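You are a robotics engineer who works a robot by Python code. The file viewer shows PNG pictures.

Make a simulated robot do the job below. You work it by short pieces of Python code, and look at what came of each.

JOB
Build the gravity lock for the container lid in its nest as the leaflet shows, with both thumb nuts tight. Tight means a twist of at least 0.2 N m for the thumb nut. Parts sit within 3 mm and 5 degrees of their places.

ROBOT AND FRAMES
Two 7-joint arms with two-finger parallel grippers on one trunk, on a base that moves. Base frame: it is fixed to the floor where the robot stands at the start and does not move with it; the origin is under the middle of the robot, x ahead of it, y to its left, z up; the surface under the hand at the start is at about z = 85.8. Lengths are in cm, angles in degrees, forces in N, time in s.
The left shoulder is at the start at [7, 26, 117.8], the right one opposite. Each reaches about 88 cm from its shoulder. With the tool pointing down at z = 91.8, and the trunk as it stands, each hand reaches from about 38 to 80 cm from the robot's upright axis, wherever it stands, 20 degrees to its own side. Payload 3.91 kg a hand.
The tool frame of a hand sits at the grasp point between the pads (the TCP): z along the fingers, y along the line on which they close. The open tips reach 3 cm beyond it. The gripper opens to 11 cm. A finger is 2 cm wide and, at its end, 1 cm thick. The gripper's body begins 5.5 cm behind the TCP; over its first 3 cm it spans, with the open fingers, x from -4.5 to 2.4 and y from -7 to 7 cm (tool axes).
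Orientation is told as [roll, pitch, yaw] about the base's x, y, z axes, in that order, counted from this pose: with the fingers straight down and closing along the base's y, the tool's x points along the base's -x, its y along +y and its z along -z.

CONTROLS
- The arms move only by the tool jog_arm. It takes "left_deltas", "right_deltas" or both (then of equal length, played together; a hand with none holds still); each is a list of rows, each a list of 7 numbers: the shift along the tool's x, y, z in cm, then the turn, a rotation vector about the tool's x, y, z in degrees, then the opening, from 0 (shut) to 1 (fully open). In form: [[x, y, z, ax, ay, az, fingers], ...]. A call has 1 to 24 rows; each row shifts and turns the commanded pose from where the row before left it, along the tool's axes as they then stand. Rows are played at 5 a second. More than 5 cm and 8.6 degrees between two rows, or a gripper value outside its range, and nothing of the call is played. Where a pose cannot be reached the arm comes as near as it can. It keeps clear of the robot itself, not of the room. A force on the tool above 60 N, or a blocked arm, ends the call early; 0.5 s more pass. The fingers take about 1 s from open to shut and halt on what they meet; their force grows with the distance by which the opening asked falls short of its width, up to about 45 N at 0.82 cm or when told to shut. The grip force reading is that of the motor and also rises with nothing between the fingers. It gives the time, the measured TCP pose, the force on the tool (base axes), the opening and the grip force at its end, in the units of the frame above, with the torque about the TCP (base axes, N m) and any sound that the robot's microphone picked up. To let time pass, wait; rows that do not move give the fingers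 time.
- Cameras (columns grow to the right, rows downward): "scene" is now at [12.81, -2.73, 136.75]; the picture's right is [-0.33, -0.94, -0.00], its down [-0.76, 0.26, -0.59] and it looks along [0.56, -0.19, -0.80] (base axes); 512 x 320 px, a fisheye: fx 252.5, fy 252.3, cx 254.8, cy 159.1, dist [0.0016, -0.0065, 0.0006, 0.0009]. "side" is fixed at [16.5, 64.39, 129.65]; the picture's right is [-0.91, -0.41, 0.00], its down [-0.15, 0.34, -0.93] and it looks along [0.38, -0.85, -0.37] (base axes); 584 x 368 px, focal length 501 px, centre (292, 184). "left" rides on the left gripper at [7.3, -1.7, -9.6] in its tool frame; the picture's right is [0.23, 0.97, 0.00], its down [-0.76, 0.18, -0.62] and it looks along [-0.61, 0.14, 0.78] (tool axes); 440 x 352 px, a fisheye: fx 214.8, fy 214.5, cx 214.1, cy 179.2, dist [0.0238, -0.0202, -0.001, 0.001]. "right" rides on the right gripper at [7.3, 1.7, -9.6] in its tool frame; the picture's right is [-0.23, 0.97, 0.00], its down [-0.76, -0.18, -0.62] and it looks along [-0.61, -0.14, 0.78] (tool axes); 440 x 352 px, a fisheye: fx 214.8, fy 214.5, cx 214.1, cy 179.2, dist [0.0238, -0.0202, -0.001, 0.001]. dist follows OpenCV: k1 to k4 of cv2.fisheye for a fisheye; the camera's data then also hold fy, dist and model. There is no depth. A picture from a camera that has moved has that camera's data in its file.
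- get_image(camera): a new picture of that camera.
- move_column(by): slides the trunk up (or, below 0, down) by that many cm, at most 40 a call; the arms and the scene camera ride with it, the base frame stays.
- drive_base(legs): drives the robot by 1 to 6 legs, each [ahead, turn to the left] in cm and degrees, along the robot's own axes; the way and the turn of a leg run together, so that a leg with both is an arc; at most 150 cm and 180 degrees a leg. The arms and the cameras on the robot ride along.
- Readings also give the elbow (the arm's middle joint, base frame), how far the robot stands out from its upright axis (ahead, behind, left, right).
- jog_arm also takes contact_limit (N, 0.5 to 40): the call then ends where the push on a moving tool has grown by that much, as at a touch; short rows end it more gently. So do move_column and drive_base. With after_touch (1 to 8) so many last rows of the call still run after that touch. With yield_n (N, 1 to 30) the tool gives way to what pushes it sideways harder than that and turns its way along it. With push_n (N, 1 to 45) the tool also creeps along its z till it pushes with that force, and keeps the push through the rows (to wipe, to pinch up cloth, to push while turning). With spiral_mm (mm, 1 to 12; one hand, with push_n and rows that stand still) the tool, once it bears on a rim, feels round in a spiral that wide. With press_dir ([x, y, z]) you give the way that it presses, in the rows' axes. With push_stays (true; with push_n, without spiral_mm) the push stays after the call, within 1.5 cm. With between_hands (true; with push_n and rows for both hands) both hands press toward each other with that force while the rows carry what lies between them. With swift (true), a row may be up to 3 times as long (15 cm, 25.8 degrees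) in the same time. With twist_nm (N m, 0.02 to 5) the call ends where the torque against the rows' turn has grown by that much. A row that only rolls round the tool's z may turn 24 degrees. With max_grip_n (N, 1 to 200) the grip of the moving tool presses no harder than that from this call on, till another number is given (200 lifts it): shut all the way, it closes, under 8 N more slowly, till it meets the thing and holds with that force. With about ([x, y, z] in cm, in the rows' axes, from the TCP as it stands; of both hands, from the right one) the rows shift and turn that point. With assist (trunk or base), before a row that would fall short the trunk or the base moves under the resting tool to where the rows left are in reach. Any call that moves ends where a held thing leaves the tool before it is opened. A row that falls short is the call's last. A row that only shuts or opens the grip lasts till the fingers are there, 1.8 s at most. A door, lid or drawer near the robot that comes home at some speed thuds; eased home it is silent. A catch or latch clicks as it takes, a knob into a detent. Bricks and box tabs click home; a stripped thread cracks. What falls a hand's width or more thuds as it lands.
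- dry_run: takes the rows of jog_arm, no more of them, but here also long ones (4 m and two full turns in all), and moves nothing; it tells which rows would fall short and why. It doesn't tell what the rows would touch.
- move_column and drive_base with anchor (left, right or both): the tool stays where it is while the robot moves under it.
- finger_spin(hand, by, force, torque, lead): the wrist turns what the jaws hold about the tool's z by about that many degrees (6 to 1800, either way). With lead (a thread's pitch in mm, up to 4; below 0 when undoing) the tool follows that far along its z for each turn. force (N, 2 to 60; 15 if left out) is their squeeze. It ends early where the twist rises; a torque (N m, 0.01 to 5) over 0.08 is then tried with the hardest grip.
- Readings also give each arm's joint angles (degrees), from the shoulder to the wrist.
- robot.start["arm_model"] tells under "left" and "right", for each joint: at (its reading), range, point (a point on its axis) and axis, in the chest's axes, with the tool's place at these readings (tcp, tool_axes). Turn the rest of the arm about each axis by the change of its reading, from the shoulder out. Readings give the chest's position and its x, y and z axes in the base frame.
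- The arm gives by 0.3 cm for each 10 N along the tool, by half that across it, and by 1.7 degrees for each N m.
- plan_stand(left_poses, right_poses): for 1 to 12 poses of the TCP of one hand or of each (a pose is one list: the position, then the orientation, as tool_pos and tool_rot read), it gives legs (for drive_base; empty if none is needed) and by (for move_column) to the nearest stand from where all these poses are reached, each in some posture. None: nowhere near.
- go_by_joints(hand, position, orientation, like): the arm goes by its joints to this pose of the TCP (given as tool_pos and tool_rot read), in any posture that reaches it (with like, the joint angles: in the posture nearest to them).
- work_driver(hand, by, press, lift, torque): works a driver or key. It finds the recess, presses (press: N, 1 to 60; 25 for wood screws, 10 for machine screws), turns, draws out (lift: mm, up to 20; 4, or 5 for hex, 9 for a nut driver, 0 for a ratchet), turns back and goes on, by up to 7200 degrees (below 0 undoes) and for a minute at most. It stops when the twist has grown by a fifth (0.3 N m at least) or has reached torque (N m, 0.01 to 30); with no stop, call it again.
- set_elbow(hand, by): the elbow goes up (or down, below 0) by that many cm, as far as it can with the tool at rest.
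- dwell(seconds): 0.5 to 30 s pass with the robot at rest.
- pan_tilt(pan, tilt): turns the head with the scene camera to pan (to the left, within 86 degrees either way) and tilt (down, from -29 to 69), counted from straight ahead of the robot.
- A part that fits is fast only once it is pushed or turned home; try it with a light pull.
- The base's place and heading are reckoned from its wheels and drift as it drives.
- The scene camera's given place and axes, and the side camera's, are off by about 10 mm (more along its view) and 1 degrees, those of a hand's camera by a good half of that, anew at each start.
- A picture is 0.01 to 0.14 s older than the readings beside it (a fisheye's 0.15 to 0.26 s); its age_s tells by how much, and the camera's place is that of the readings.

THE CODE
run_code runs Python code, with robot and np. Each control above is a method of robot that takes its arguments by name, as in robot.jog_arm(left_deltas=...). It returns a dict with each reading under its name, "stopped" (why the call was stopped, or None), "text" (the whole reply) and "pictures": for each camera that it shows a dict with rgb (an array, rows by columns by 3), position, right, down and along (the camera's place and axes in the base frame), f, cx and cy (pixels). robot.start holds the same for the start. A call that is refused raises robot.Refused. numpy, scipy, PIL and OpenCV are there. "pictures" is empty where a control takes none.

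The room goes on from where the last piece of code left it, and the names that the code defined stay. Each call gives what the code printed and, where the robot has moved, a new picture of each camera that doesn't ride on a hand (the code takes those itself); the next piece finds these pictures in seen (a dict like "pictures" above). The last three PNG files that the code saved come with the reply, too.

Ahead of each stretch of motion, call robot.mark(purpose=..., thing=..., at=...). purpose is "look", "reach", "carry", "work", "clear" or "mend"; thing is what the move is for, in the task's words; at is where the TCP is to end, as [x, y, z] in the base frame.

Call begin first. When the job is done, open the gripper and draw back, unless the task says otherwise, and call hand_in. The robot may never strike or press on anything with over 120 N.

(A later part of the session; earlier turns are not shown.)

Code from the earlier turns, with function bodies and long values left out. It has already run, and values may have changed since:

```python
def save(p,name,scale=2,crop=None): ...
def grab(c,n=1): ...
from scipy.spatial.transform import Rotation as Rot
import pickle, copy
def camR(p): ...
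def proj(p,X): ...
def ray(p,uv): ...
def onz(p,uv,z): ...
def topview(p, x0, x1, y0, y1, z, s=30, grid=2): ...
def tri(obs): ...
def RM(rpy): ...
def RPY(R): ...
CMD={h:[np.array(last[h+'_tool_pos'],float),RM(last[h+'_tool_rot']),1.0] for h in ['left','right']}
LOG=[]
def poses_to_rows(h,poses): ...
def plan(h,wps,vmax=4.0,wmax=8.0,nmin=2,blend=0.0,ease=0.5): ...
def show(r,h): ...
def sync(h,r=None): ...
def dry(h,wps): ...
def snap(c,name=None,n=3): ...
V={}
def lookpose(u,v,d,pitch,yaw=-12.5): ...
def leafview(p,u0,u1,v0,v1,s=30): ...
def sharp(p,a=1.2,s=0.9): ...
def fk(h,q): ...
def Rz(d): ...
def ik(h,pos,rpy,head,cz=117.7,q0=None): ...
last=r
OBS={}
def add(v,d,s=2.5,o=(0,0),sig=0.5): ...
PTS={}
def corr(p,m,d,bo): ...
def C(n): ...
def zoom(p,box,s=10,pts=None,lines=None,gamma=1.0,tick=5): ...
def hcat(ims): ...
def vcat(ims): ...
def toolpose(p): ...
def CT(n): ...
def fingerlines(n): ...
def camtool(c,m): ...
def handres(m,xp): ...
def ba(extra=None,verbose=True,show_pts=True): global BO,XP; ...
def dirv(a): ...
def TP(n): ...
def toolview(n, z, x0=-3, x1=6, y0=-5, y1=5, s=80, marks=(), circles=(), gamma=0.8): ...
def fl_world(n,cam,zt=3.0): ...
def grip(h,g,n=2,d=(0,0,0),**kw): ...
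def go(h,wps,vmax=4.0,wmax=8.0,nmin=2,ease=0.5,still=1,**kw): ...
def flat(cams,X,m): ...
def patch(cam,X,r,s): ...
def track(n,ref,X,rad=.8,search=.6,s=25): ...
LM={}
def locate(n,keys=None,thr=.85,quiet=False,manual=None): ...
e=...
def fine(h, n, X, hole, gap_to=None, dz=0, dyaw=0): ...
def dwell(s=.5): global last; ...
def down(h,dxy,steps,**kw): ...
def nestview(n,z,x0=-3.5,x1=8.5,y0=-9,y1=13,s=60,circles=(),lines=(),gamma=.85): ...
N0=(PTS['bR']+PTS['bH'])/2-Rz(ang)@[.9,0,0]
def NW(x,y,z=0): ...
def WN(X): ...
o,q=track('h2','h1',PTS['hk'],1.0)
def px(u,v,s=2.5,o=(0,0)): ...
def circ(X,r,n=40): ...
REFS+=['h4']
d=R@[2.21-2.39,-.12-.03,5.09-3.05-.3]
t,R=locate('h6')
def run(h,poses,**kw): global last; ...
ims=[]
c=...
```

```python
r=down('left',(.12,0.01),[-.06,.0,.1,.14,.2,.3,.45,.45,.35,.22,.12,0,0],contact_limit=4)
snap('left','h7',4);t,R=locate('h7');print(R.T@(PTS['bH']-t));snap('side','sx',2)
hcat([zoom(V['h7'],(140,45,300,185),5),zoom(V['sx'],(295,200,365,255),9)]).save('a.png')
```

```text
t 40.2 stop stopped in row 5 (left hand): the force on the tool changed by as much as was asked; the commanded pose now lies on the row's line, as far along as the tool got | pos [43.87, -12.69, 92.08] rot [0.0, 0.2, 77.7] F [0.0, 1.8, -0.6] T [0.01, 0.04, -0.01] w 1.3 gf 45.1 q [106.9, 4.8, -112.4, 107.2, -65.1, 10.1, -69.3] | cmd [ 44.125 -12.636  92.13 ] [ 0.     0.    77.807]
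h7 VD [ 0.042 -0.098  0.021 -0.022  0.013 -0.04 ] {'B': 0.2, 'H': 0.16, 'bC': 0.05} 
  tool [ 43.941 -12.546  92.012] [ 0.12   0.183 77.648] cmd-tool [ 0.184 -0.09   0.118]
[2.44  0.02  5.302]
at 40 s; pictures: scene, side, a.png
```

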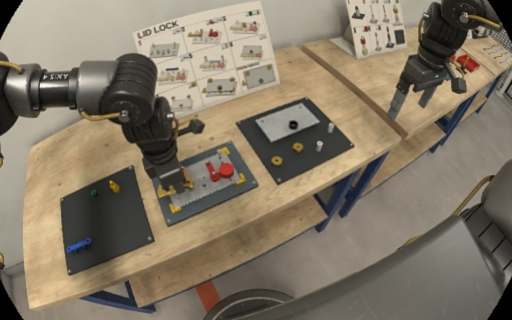

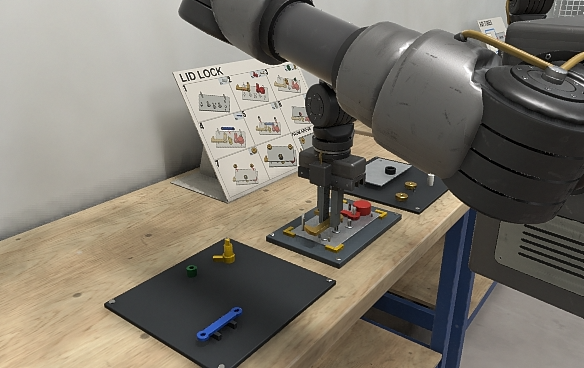

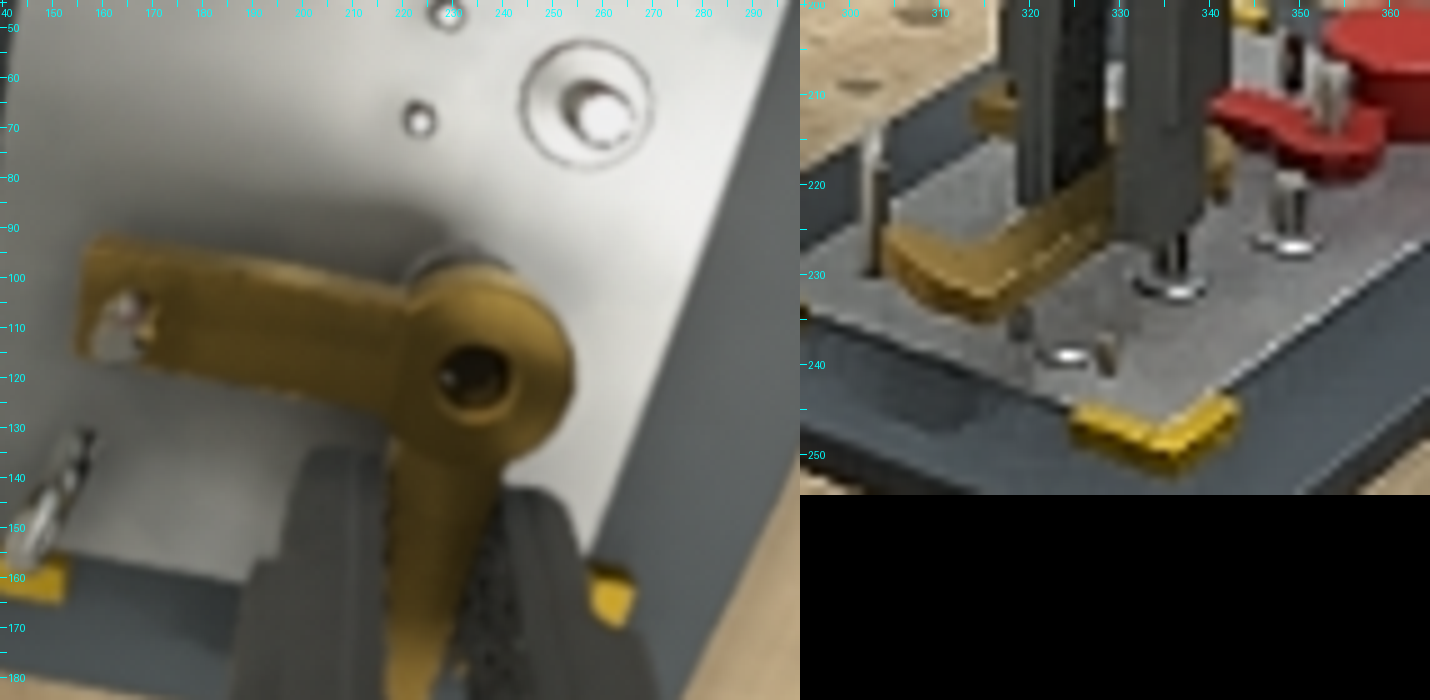

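```python
ims=[]
for n in('h4','h6','h7'):
    c=CT(n);ims.append(zoom(sharp(V[n],.6),(219,103,251,135),14,gamma=.5))
hcat(ims).save('a.png')
```

```text
at 40 s; pictures: a.png
```

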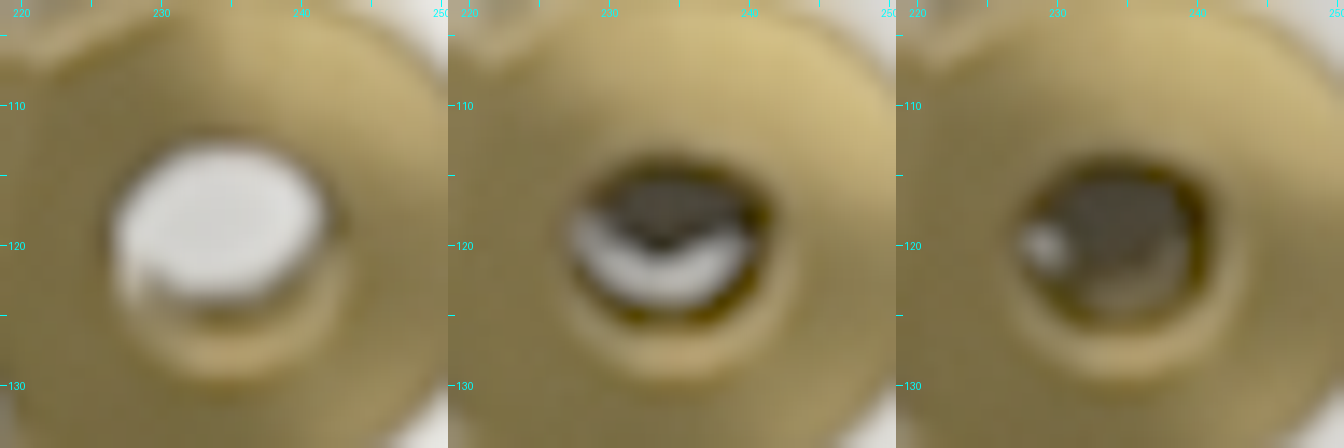

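```python
r=down('left',(.045,0.03),[-.04,.06,.1,.14,.2,.3,.45,.45,.3,.2,.12,0,0],contact_limit=6)
snap('left','h8',4);t,R=locate('h8');print(R.T@(PTS['bH']-t));snap('side','sx',2)
hcat([zoom(V['h8'],(140,45,300,185),5),zoom(V['sx'],(295,200,365,255),9)]).save('a.png')
```

```text
t 41.8 stop stopped in row 6 (left hand): the force on the tool changed by as much as was asked; the commanded pose now lies on the row's line, as far along as the tool got | pos [43.91, -12.68, 91.76] rot [0.4, -0.2, 77.6] F [-2.7, 2.6, -2.3] T [0.07, 0.07, -0.1] w 1.3 gf 44.9 q [106.6, 4.5, -112.6, 106.7, -65.2, 10.3, -69.9] | cmd [ 44.086 -12.674  91.81 ] [ 0.     0.    77.807]
h8 VD [ 0.059 -0.015 -0.04  -0.003 -0.01  -0.053] {'B': 0.18, 'H': 0.14, 'bC': 0.08} 
  tool [ 43.946 -12.554  91.708] [ 0.35  -0.065 77.449] cmd-tool [ 0.14  -0.12   0.102]
[ 2.456 -0.001  4.988]
at 42 s; pictures: scene, side, a.png
```

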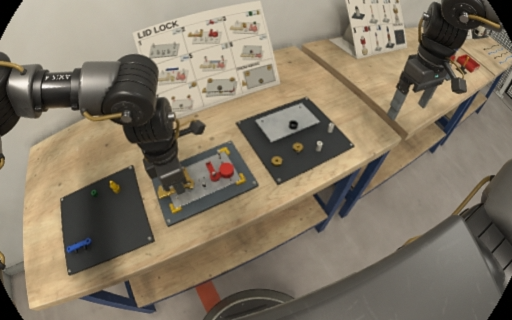

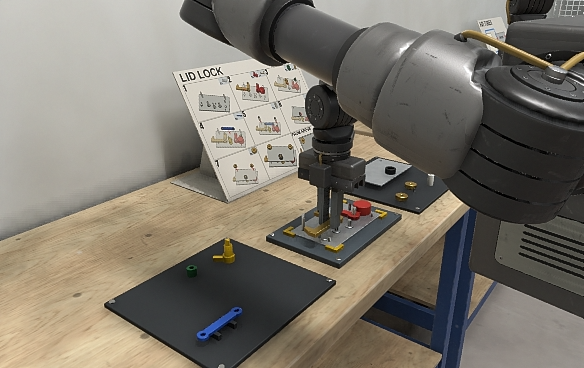

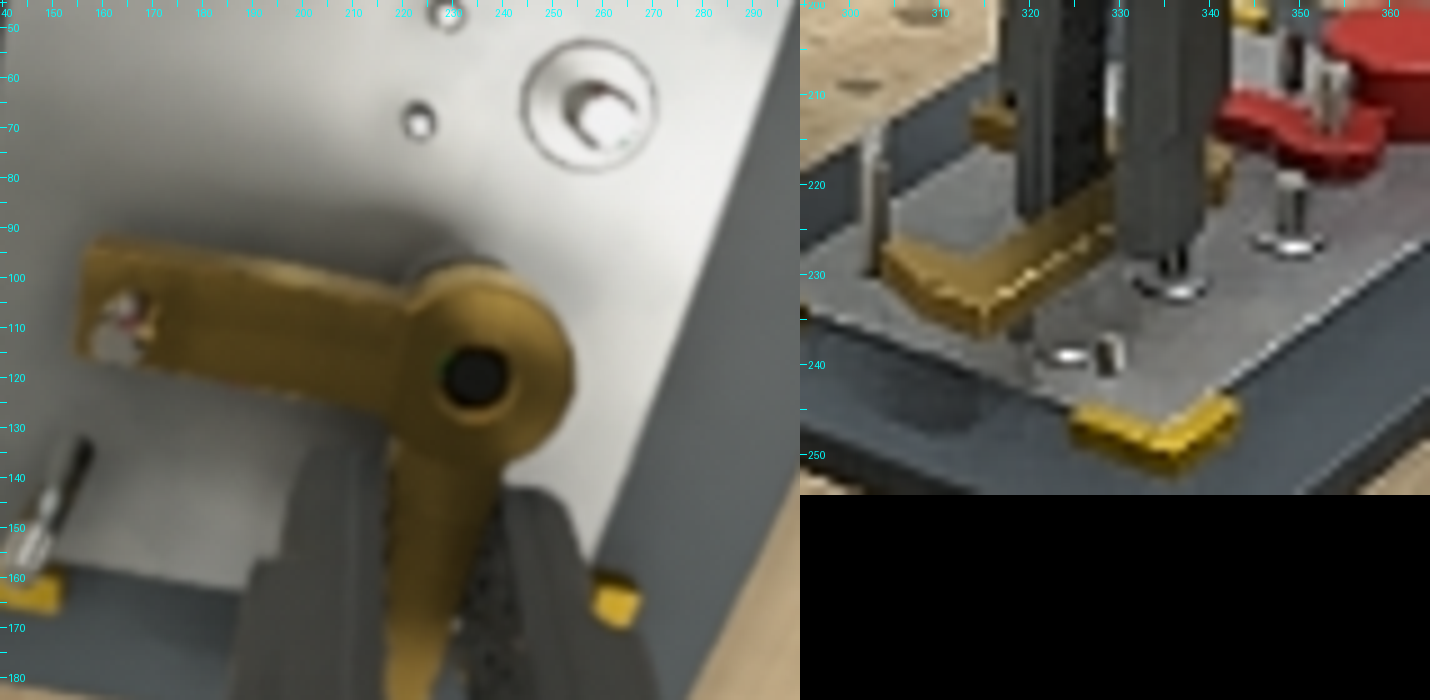

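```python
d=CMD['left'][1].T@[-.05,.04,0]
r=down('left',d[:2],[.15,.35,.45,.4,.3,.2,.12,0,0],contact_limit=9)
snap('left','h9',4);t,R=locate('h9');print(R.T@(PTS['bH']-t));snap('side','sx',2)
hcat([zoom(V['h9'],(140,45,300,185),5),zoom(V['sx'],(295,200,365,255),9)]).save('a.png')
```

```text
t 43.8 stop None | pos [44.08, -12.7, 90.01] rot [0.3, 0.0, 77.5] F [-2.7, 2.6, 1.7] T [0.01, 0.07, -0.1] w 1.3 gf 44.9 q [104.5, 4.2, -113.6, 106.0, -64.5, 8.2, -70.4] | cmd [ 44.036 -12.634  89.84 ] [ 0.     0.    77.807]
h9 VD [ 0.085 -0.014  0.024 -0.    -0.009 -0.012] {'H': 0.04, 'bC': 0.01} 
  tool [ 43.965 -12.557  89.994] [ 0.292  0.064 77.38 ] cmd-tool [ 0.071 -0.077 -0.154]
[2.448 0.029 3.279]
at 44 s; pictures: scene, side, a.png
```

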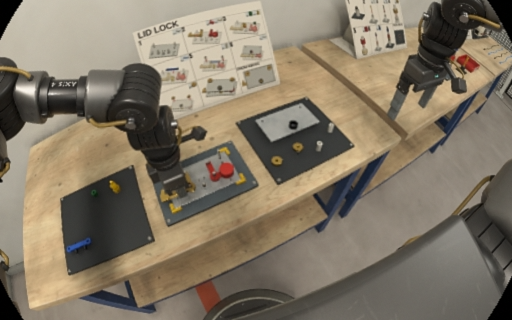

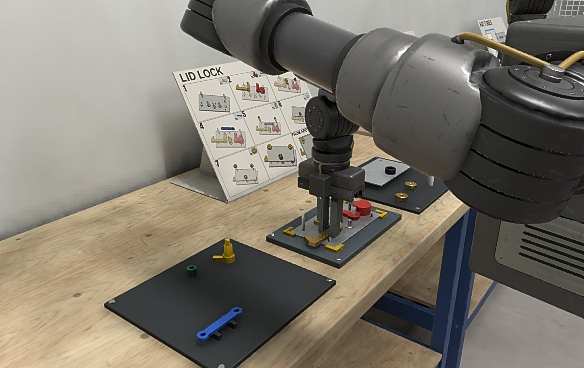

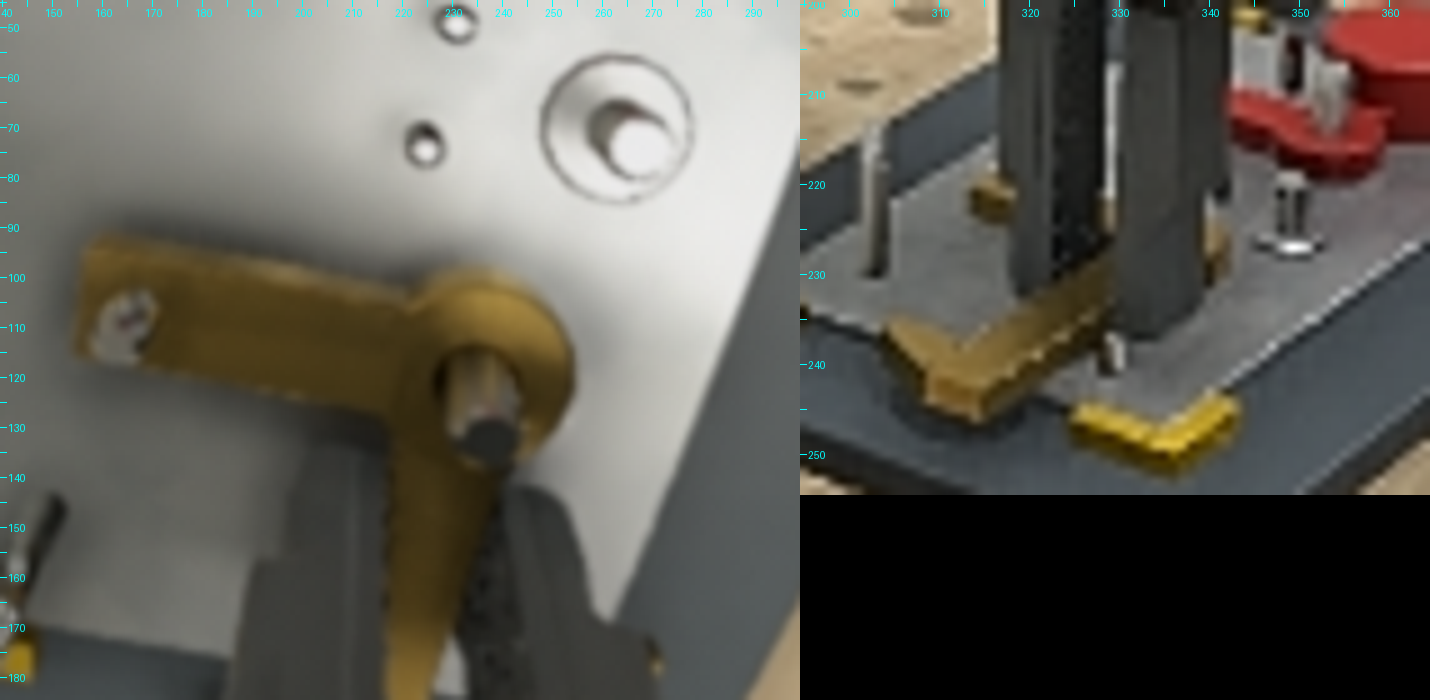

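```python
p,R,g=CMD['left'];q=p+[-.07,.05,-.2]
r=run('left',[(p+[-.06,.04,-.12],R,0),(q,R,0),(q,R,0)])
r=run('left',[(q,R,.2),(q,R,.2),(q+[0,0,.15],R,.2)])
robot.mark(purpose='clear',thing='hook',at=[44,-12.6,95])
r=go('left',[(CMD['left'][0]+[0,0,5],None,.22)],vmax=2,nmin=3,still=2)
p=snap('left','h10',4);t,R=locate('h10');save(p,'a.png',2)
OUT=[[(.9,-2.5),(5.6,-2.5),(5.6,-3.9),(.9,-3.9)],[(.9,2.5),(5.6,2.5),(5.6,3.9),(1.6,3.9),(1.6,11),(.2,11),(.2,3.2)]]
nestview('h10',.6,circles=[(.9,-3.2,1.2),(4.9,-3.2,.25),(.9,3.2,1.2),(4.9,3.2,.25)],lines=OUT).save('b.png')
```

```text
t 44.5 stop None | pos [44.06, -12.7, 90.01] rot [0.2, 0.0, 77.8] F [-1.0, 1.4, 7.0] T [0.04, 0.0, -0.13] w 1.3 gf 45.3 q [104.5, 4.2, -113.6, 106.1, -64.5, 7.9, -70.0] | cmd [ 43.966 -12.584  89.64 ] [ 0.     0.    77.807]
t 46.6 stop None | pos [43.89, -12.67, 89.95] rot [0.2, 0.0, 77.8] F [0.3, -0.9, -0.5] T [-0.01, -0.01, 0.01] w 2.22 gf 0.0 q [104.4, 4.2, -113.6, 106.4, -64.6, 7.7, -69.7] | cmd [ 43.966 -12.584  89.79 ] [ 0.     0.    77.807]
t 47.7 stop None | pos [43.82, -12.98, 94.74] rot [0.1, 0.0, 77.8] F [0.1, -0.8, -0.5] T [0.02, 0.0, 0.01] w 2.5 gf 0.1 q [109.5, 5.1, -110.0, 107.5, -66.9, 13.2, -69.0] | cmd [ 43.966 -12.584  94.79 ] [ 0.     0.    77.807]
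h10 VD [-0.036 -0.008 -0.092 -0.01   0.01  -0.043] {'B': 0.16, 'H': 0.14, 'bC': 0.09} 
  tool [ 43.86  -12.759  94.69 ] [ 0.104  0.011 77.743] cmd-tool [0.106 0.175 0.1  ]
at 48 s; pictures: scene, side, a.png, b.png
```

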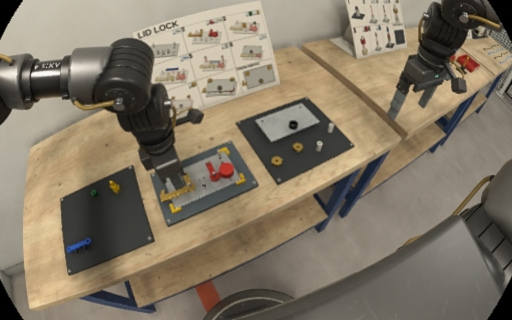

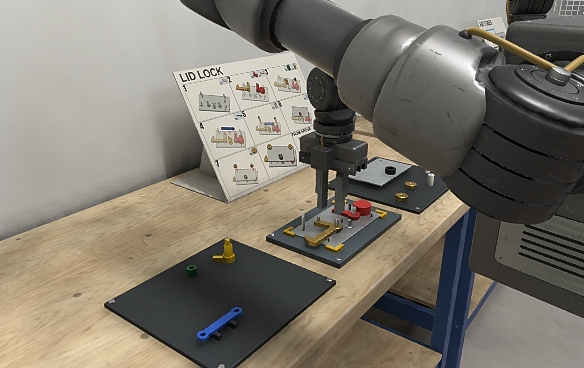

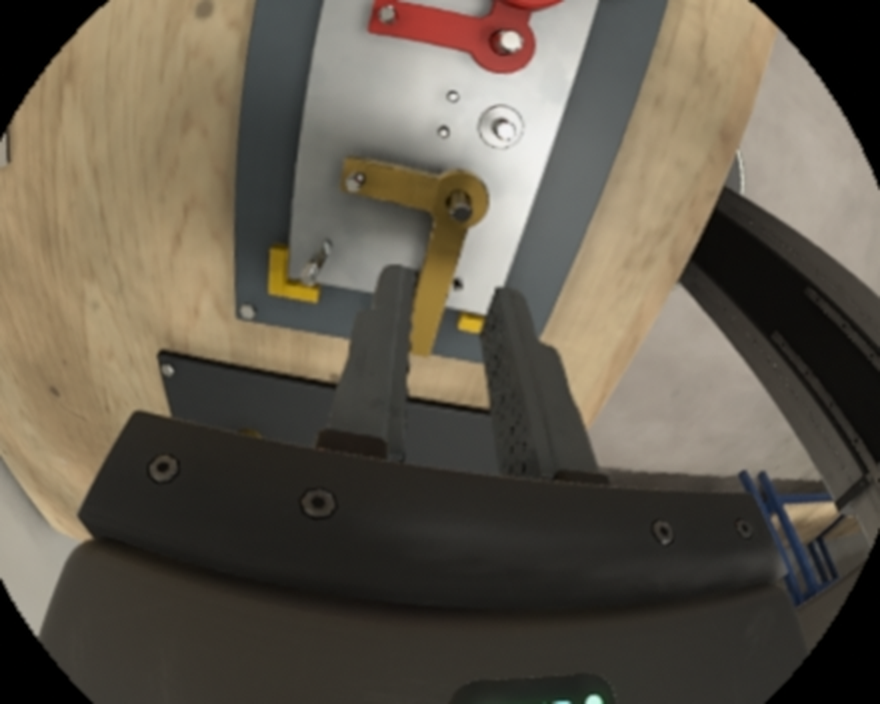

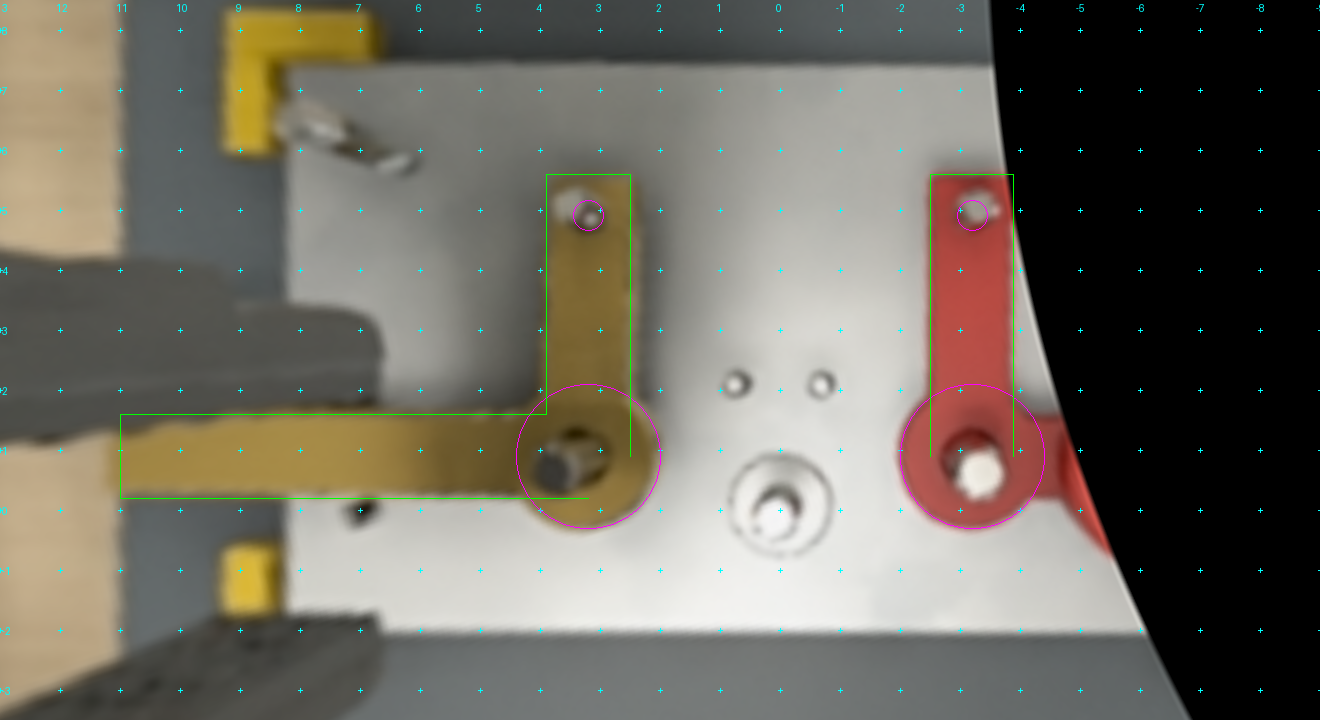

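```python
REFS+=['h10']
g=PTS['gr']+.35*dirv(40);g[2]=92.5
robot.mark(purpose='reach',thing='green buffer',at=[float(g[0]),float(g[1]),89.25])
r=go('left',[(g+[-3,-4,3.2],[0,0,47],.24),(g+[.15,.05,0],[0,0,40],.25)],still=3)
p=snap('left','g1',4);t,R=locate('g1');save(p,'a.png',2.5)
toolview('g1',t[2]-PTS['gr'][2],x0=-2,x1=3,y0=-3,y1=3,s=100).save('b.png')
snap('side','sx',2);c=C('sx')
zoom(c,(290,185,385,255),12,lines=[proj(c,[NW(*q,.6) for q in L]) for L in OUT]+[proj(c,circ(NW(.9,y,.6),1.2)) for y in(-3.2,3.2)]).save('c.png')
```

```text
t 49.8 stop None | pos [59.75, 7.91, 92.86] rot [0.0, 0.0, 40.1] F [0.0, -0.2, -0.4] T [0.03, -0.02, 0.01] w 2.82 gf 0.0 q [112.7, 34.6, -126.7, 103.3, -63.2, 12.9, -142.6] | cmd [60.028  8.092 92.5  ] [ 0.  0. 40.]
g1 VD [ 0.072  0.111 -0.097  0.002  0.004 -0.032] {'C': 0.09, 'D': 0.12} 
  tool [59.944  8.172 92.494] [ 0.014  0.077 40.072] cmd-tool [ 0.085 -0.08   0.006]
at 50 s; pictures: scene, side, a.png, b.png, c.png
```

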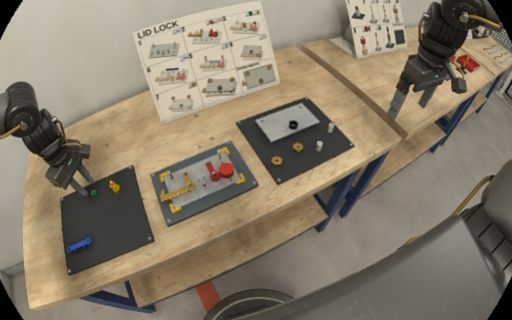

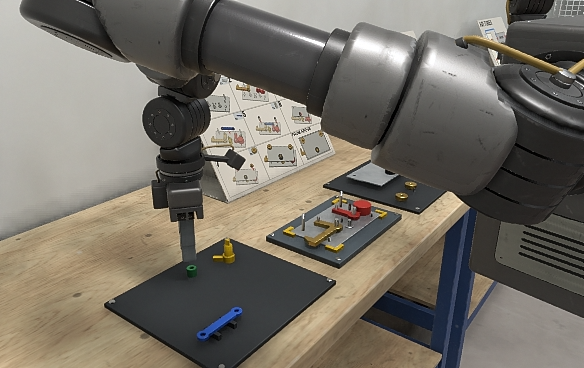

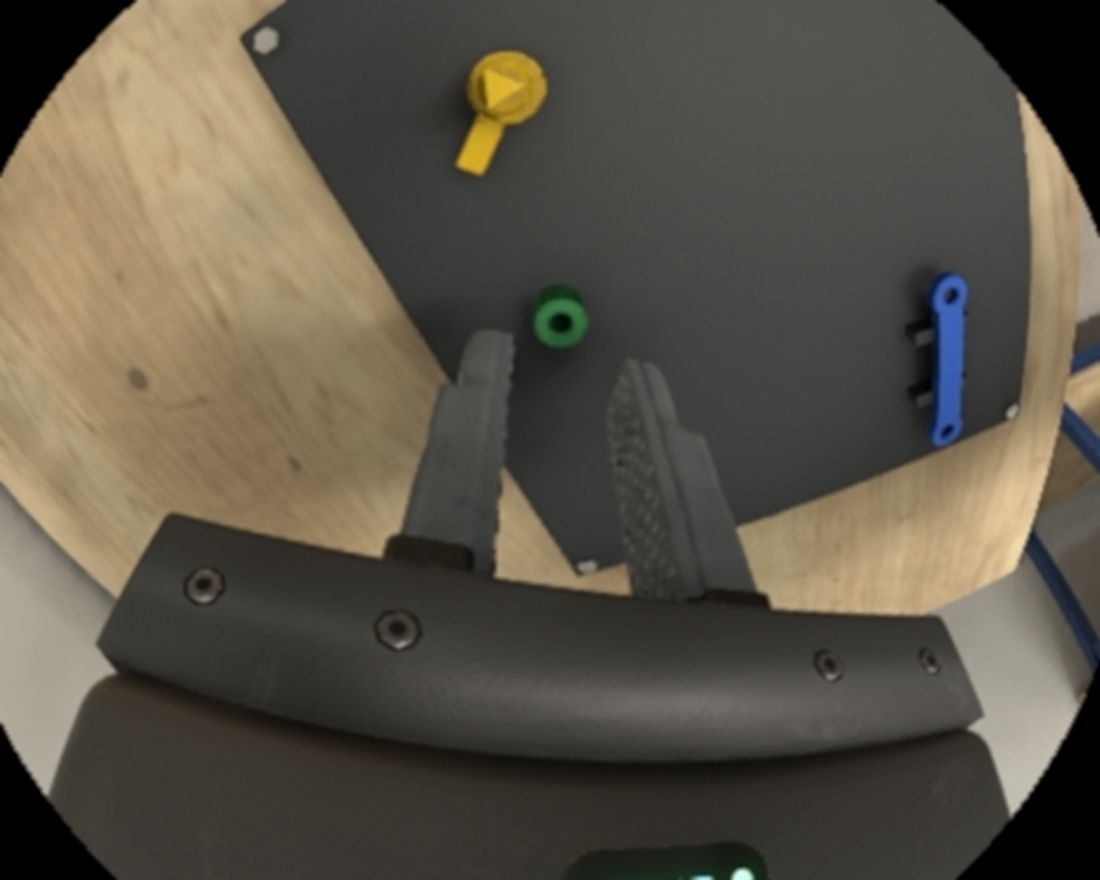

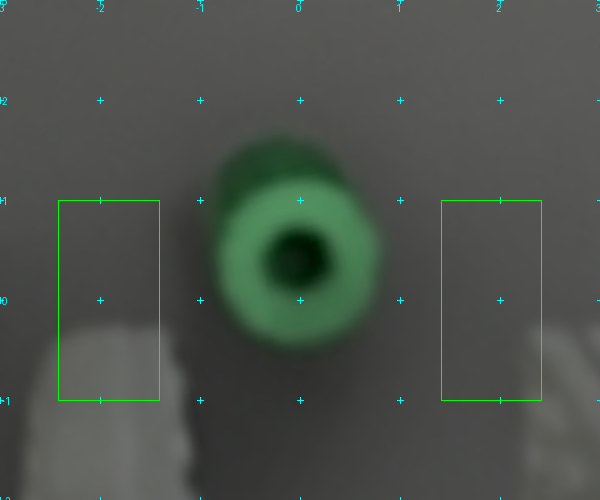

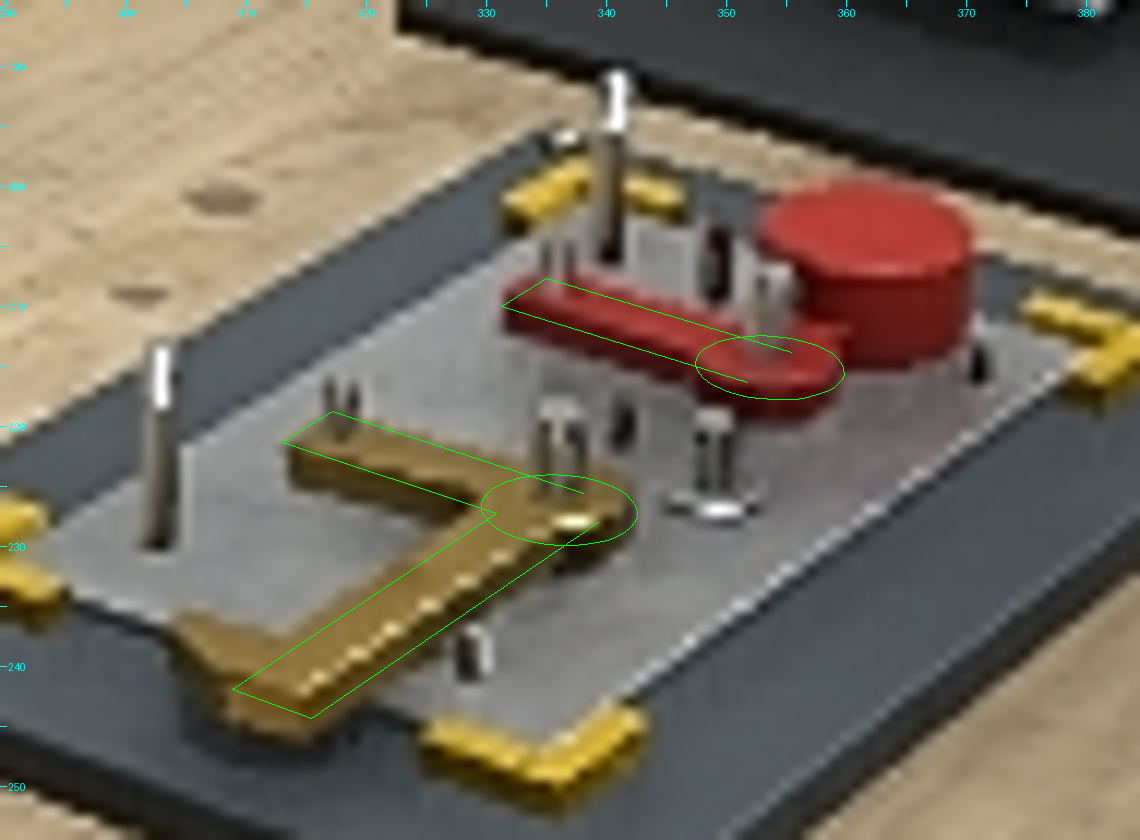

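```python
r=down('left',(0.03,0),[.45,.5,.5,.5,.5,.45,.25,.1,0,0],contact_limit=4)
snap('left','g2',2);t,R=locate('g2')
o,q=track('g2','g1',PTS['gr'],.8);print(q,R.T@(onz(C('g2'),o,PTS['gr'][2])-t))
add('n5',dict(pG=(220,481)),5,(130,55),.35);add('n6',dict(pG=(458,301)))
PTS['pG'],e=tri([(C(v),OBS[(v,'pG')][0]) for v in('n1','n5','n6','si0')]);print(PTS['pG'],e,WN(PTS['pG']))
if q>.8 and not r['stopped']:
    r=grip('left',0,3,max_grip_n=30)
    snap('left','g3',3);t,R=locate('g3');print(R.T@(PTS['gr']-t))
    tg=NW(3.72+.36,-6.4,0)
    robot.mark(purpose='carry',thing='green buffer',at=[*map(float,tg[:2]),90.1])
    if 1.2<r['left_grip_width']<1.7:
        p0=CMD['left'][0]
        r=go('left',[(p0+[-.2,-.3,4],[0,0,38],0),(p0+[-5,-11,7],[0,0,22],0),(np.r_[tg[:2]+[.5,1.5],95],[0,0,-8],0),(np.r_[tg[:2]+[.05,0],93.2],[0,0,-10],0)],still=3)
        p=snap('left','g4',4);t,R=locate('g4');save(p,'a.png',2.5);print(R.T@(PTS['pG']-t))
        hcat([toolview(n,2.3,y0=-2.5,y1=2.5,x0=-2,x1=3,s=110) for n in('g3','g4')]).save('b.png')
```

```text
t 52.0 stop None | pos [59.9, 7.98, 89.36] rot [0.0, 0.1, 40.2] F [0.4, -0.6, 0.2] T [-0.01, 0.01, 0.0] w 2.82 gf 0.1 q [109.2, 33.9, -128.4, 102.1, -60.0, 10.0, -142.8] | cmd [60.005  8.073 89.25 ] [ 0.  0. 40.]
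Traceback (most recent call last):
  File "code43", line 3, in <module>
    snap('left','g2',2);t,R=locate('g2')
                            ~~~~~~^^^^^^
  File "code27", line 31, in locate
    s=least_squares(f,VD.get(n,np.zeros(6)),loss='cauchy',f_scale=2);VD[n]=s.x
  File "code27", line 30, in <lambda>
    f=lambda d:np.r_[((proj(corr(V[n],MOUNT[V[n]['cam']],d,BO),X)-uv)/.3).ravel(),d/[.15,.15,.15,.1,.1,.1]]
                       ~~~~^^^^^^^^^^^^^^^^^^^^^^^^^^^^^^^^^^^^^^
  File "code3", line 8, in proj
    X=np.asarray(X,float); d=(X-np.array(p['position']))@camR(p).T
                              ~^~~~~~~~~~~~~~~~~~~~~~~~
ValueError: operands could not be broadcast together with shapes (0,) (3,)
at 52 s; pictures: scene, side
```

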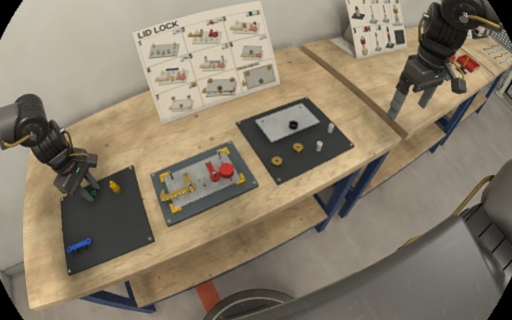

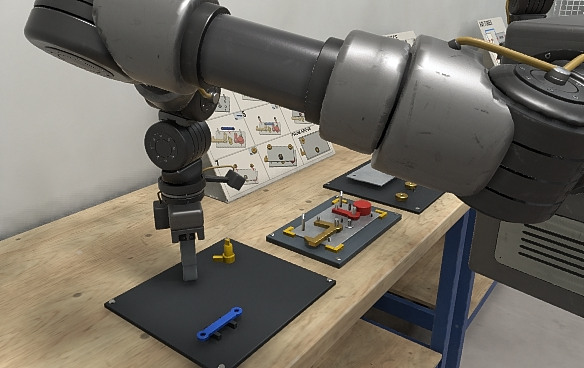

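```python
_loc=locate
def locate(n,*a,**k):
    try: return _loc(n,*a,**k)
    except ValueError:
        print(n,'no landmarks');return TP(n)
t,R=TP('g2')
o,q=track('g2','g1',PTS['gr'],.8);print(q,t,R.T@(onz(C('g2'),o,PTS['gr'][2])-t))
add('n5',dict(pG=(220,481)),5,(130,55),.35);add('n6',dict(pG=(458,301)))
PTS['pG'],e=tri([(C(v),OBS[(v,'pG')][0]) for v in('n1','n5','n6','si0')]);print(PTS['pG'],e,WN(PTS['pG']))
if q>.8:
    r=grip('left',0,3,max_grip_n=30)
    snap('left','g3',3)
    tg=NW(3.72+.36,-6.4,0)
    robot.mark(purpose='carry',thing='green buffer',at=[*map(float,tg[:2]),90.1])
    if 1.2<r['left_grip_width']<1.7:
        p0=CMD['left'][0]
        r=go('left',[(p0+[-.2,-.3,4],[0,0,38],0),(p0+[-5,-11,7],[0,0,22],0),(np.r_[tg[:2]+[.5,1.5],95],[0,0,-8],0),(np.r_[tg[:2]+[.05,0],93.6],[0,0,-10],0)],still=3)
        p=snap('left','g4',4);t,R=locate('g4');save(p,'a.png',2.5);print(R.T@(PTS['pG']-t))
        hcat([toolview(n,2.3,y0=-2.5,y1=2.5,x0=-2,x1=3,s=110) for n in('g3','g4')]).save('b.png')
```

```text
0.9144016 [59.867  8.05  89.227] [ 0.435 -0.011  2.271]
[ 44.198 -24.882  88.033] [array([-0.07,  0.45]), array([-0.2 , -0.56]), array([ 0.19, -0.46]), array([-0.07, -0.2 ])] [ 3.8   -6.344  1.306]
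t 53.4 stop None | pos [59.91, 7.95, 89.41] rot [0.0, 0.1, 40.2] F [-0.9, -0.3, -0.3] T [-0.02, 0.03, -0.03] w 1.45 gf 23.4 q [109.2, 33.8, -128.4, 102.0, -60.1, 10.2, -142.8] | cmd [60.005  8.073 89.25 ] [ 0.  0. 40.]
t 56.5 stop None | pos [44.4, -25.08, 93.76] rot [0.0, 0.0, -10.0] F [-0.1, 0.6, 0.3] T [-0.01, 0.01, 0.01] w 1.45 gf 23.3 q [110.5, -14.5, -119.3, 79.0, -59.3, 25.7, -163.0] | cmd [ 44.509 -24.996  93.6  ] [  0.   0. -10.]
g4 VD [ 0.13  -0.008 -0.116 -0.012  0.007  0.072] {'A': 0.4, 'E': 0.15, 'G': 0.09, 'H': 1.16, 'L': 0.23, 'k2': 0.79, 'yF': 0.14, 'yE': 0.26} 
  tool [ 44.597 -25.037  93.504] [-0.    -0.002 -9.998] cmd-tool [-0.088  0.041  0.096]
[0.42  0.083 5.472]
at 57 s; pictures: scene, side, a.png, b.png
```

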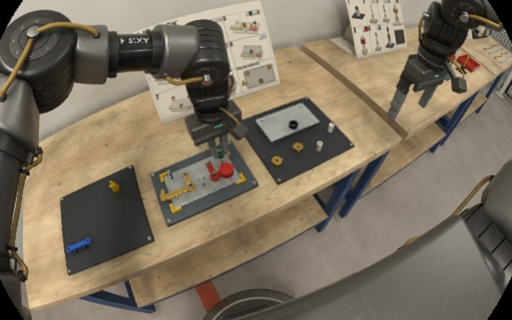

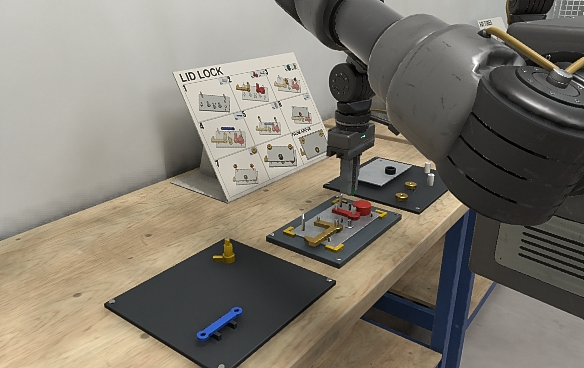

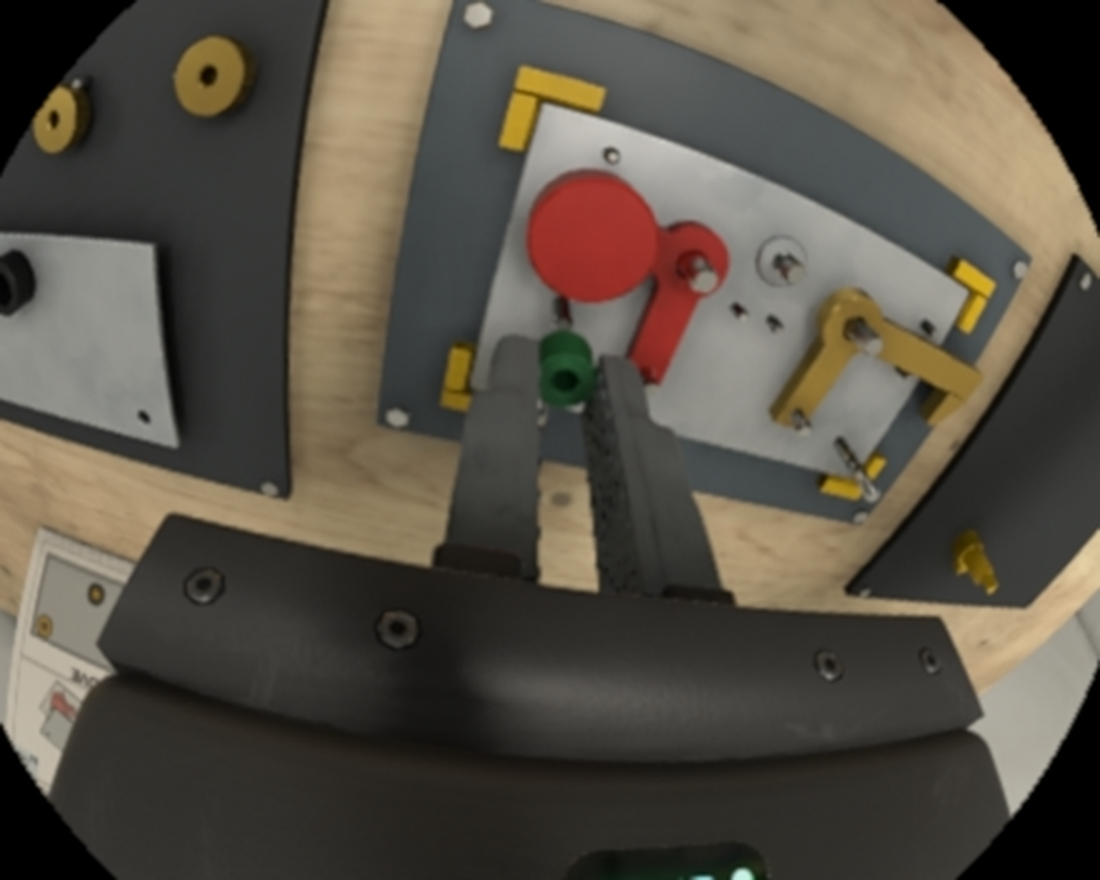

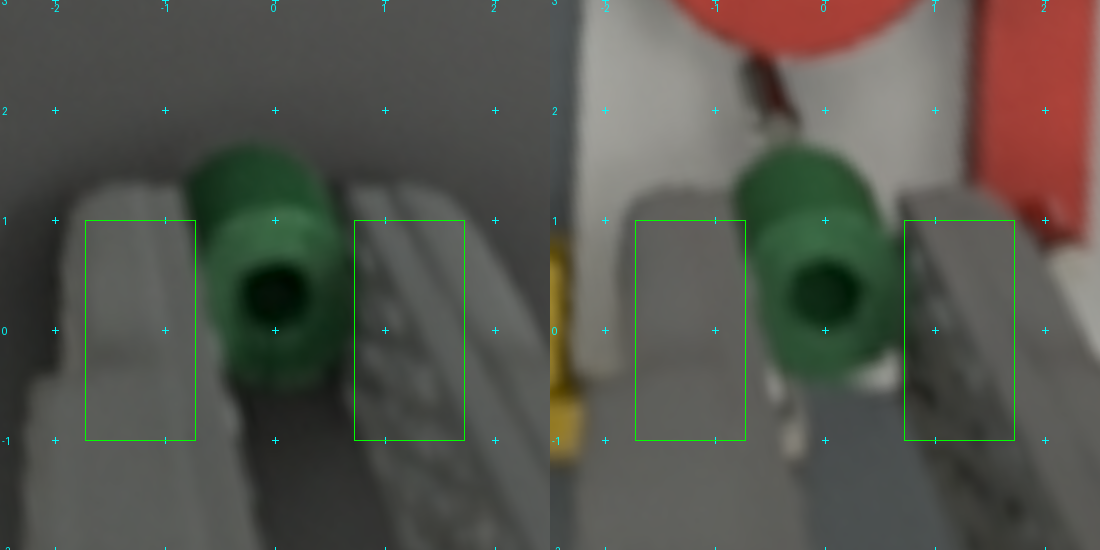

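```python
REFS+=['g4'];print(CT('g4')['position'])
def mklm(k,n,uv,z,rad):
    PTS[k]=onz(C(n),uv,z);OBS[(n,k)]=(np.array(uv),.3);LM[k]=rad
mklm('wN','g4',px(593,238),N0[2]+1.6,2.1)
OBS[('g4','bC')]=(proj(C('g4'),PTS['bC']),.5)
r=down('left',(0.03,.06),[.5,.6,.45,.2,0,0,0])
snap('left','g5',4);t,R=locate('g5');print(R.T@(PTS['pG']-t));snap('side','sx',2)
c=C('g5');c4=C('g4')
hcat([zoom(V['g4'],(205,110,250,170),10,gamma=.7,lines=[proj(c4,circ(PTS['pG'],.28)),proj(c4,circ(PTS['pG']-[0,0,1.45],.28)),proj(CT('g4'),circ([.36,0,3.47],.8)),proj(CT('g4'),circ([.36,0,2.25],.33))]),zoom(V['g5'],(205,110,250,170),10,gamma=.7,lines=[proj(c,circ(PTS['pG'],.28)),proj(c,circ(PTS['pG']-[0,0,1.45],.28))]),zoom(V['sx'],(330,185,370,225),14,pts=[proj(C('sx'),t+R@[.36,0,3.47]),proj(C('sx'),PTS['pG'])])]).save('a.png')
```

```text
[ 6.945 -2.154 -9.2  ]
t 58.0 stop None | pos [44.44, -25.12, 91.87] rot [0.0, 0.0, -10.0] F [0.4, 0.6, 0.1] T [-0.03, -0.03, 0.0] w 1.45 gf 23.6 q [108.6, -14.9, -120.3, 78.7, -58.4, 24.2, -162.9] | cmd [ 44.49  -24.932  91.85 ] [  0.   0. -10.]
g5 VD [ 0.189  0.065 -0.071 -0.097  0.007 -0.018] {'E': 0.13, 'G': 0.19, 'L': 0.04, 'k2': 0.65, 'yF': 0.14, 'yE': 0.07, 'bC': 0.06, 'wN': 0.27} 
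  tool [ 44.549 -25.021  91.777] [-0.003 -0.074 -9.953] cmd-tool [-0.059  0.089  0.073]
[0.375 0.076 3.744]
at 58 s; pictures: scene, side, a.png
```

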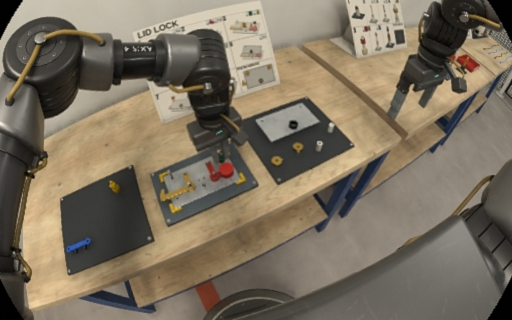

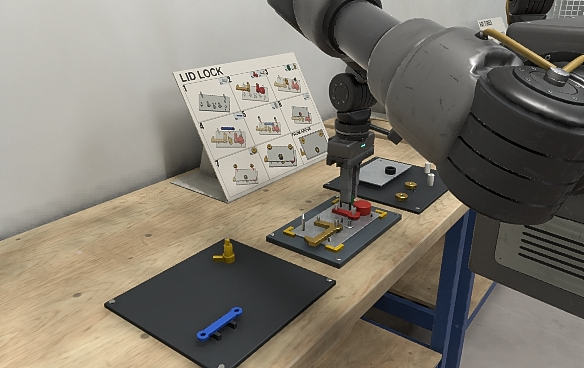

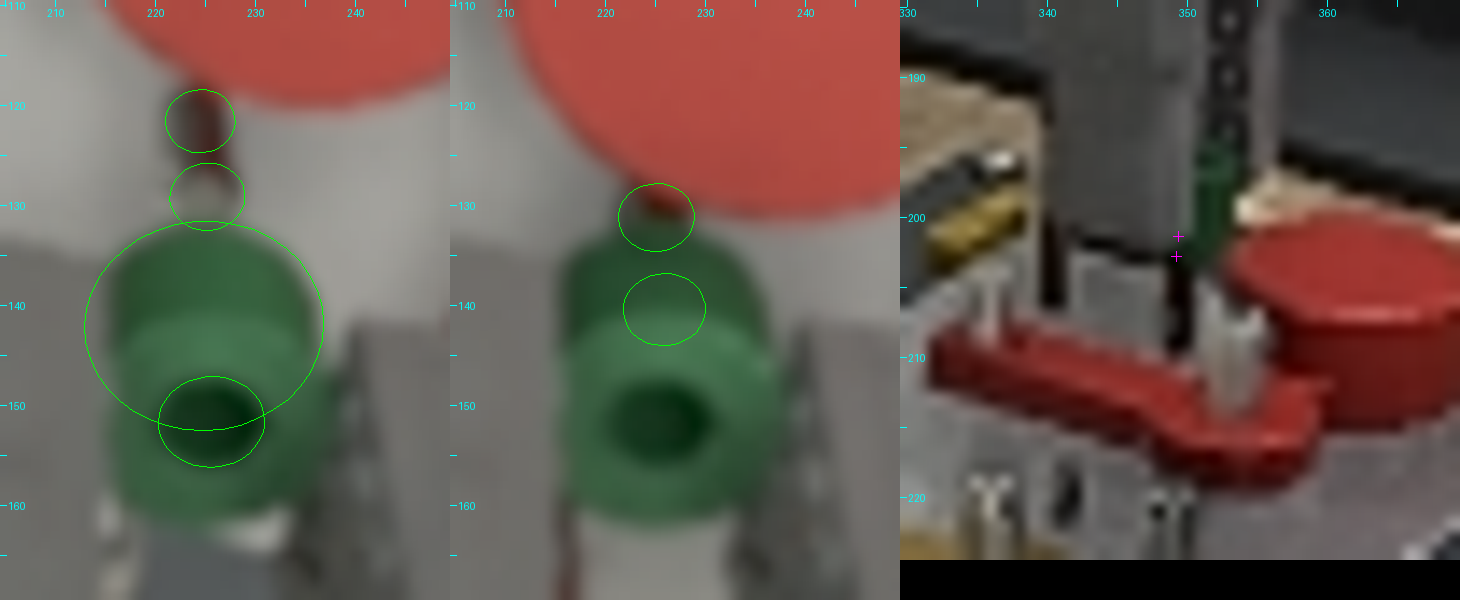

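```python
r=down('left',(0.0,.08),[.08,.12,.12,.12,.18,.3,.3,.25,.15,.08,0,0],contact_limit=6)
snap('left','g6',4);t,R=locate('g6');print(R.T@(PTS['pG']-t));snap('side','sx',2)
c=C('g6')
hcat([zoom(V['g6'],(195,110,260,175),10,gamma=.6,lines=[proj(c,circ(PTS['pG'],.28))]),zoom(V['sx'],(330,185,370,225),14)]).save('a.png')
```

```text
t 60.6 stop None | pos [44.49, -25.03, 90.23] rot [0.0, 0.0, -10.0] F [-0.2, -0.2, 0.4] T [0.0, -0.03, -0.02] w 1.45 gf 23.7 q [106.9, -15.1, -121.3, 78.3, -57.7, 22.8, -162.9] | cmd [ 44.504 -24.853  90.15 ] [  0.   0. -10.]
g6 VD [ 0.062  0.038  0.021 -0.087 -0.001  0.065] {'E': 0.32, 'G': 0.08, 'k2': 0.81, 'yF': 0.13, 'yE': 0.1, 'bC': 0.16, 'wN': 1.06} 
  tool [ 44.514 -24.942  90.132] [-0.005 -0.095 -9.974] cmd-tool [-0.01   0.089  0.018]
[0.326 0.004 2.099]
at 61 s; pictures: scene, side, a.png
```

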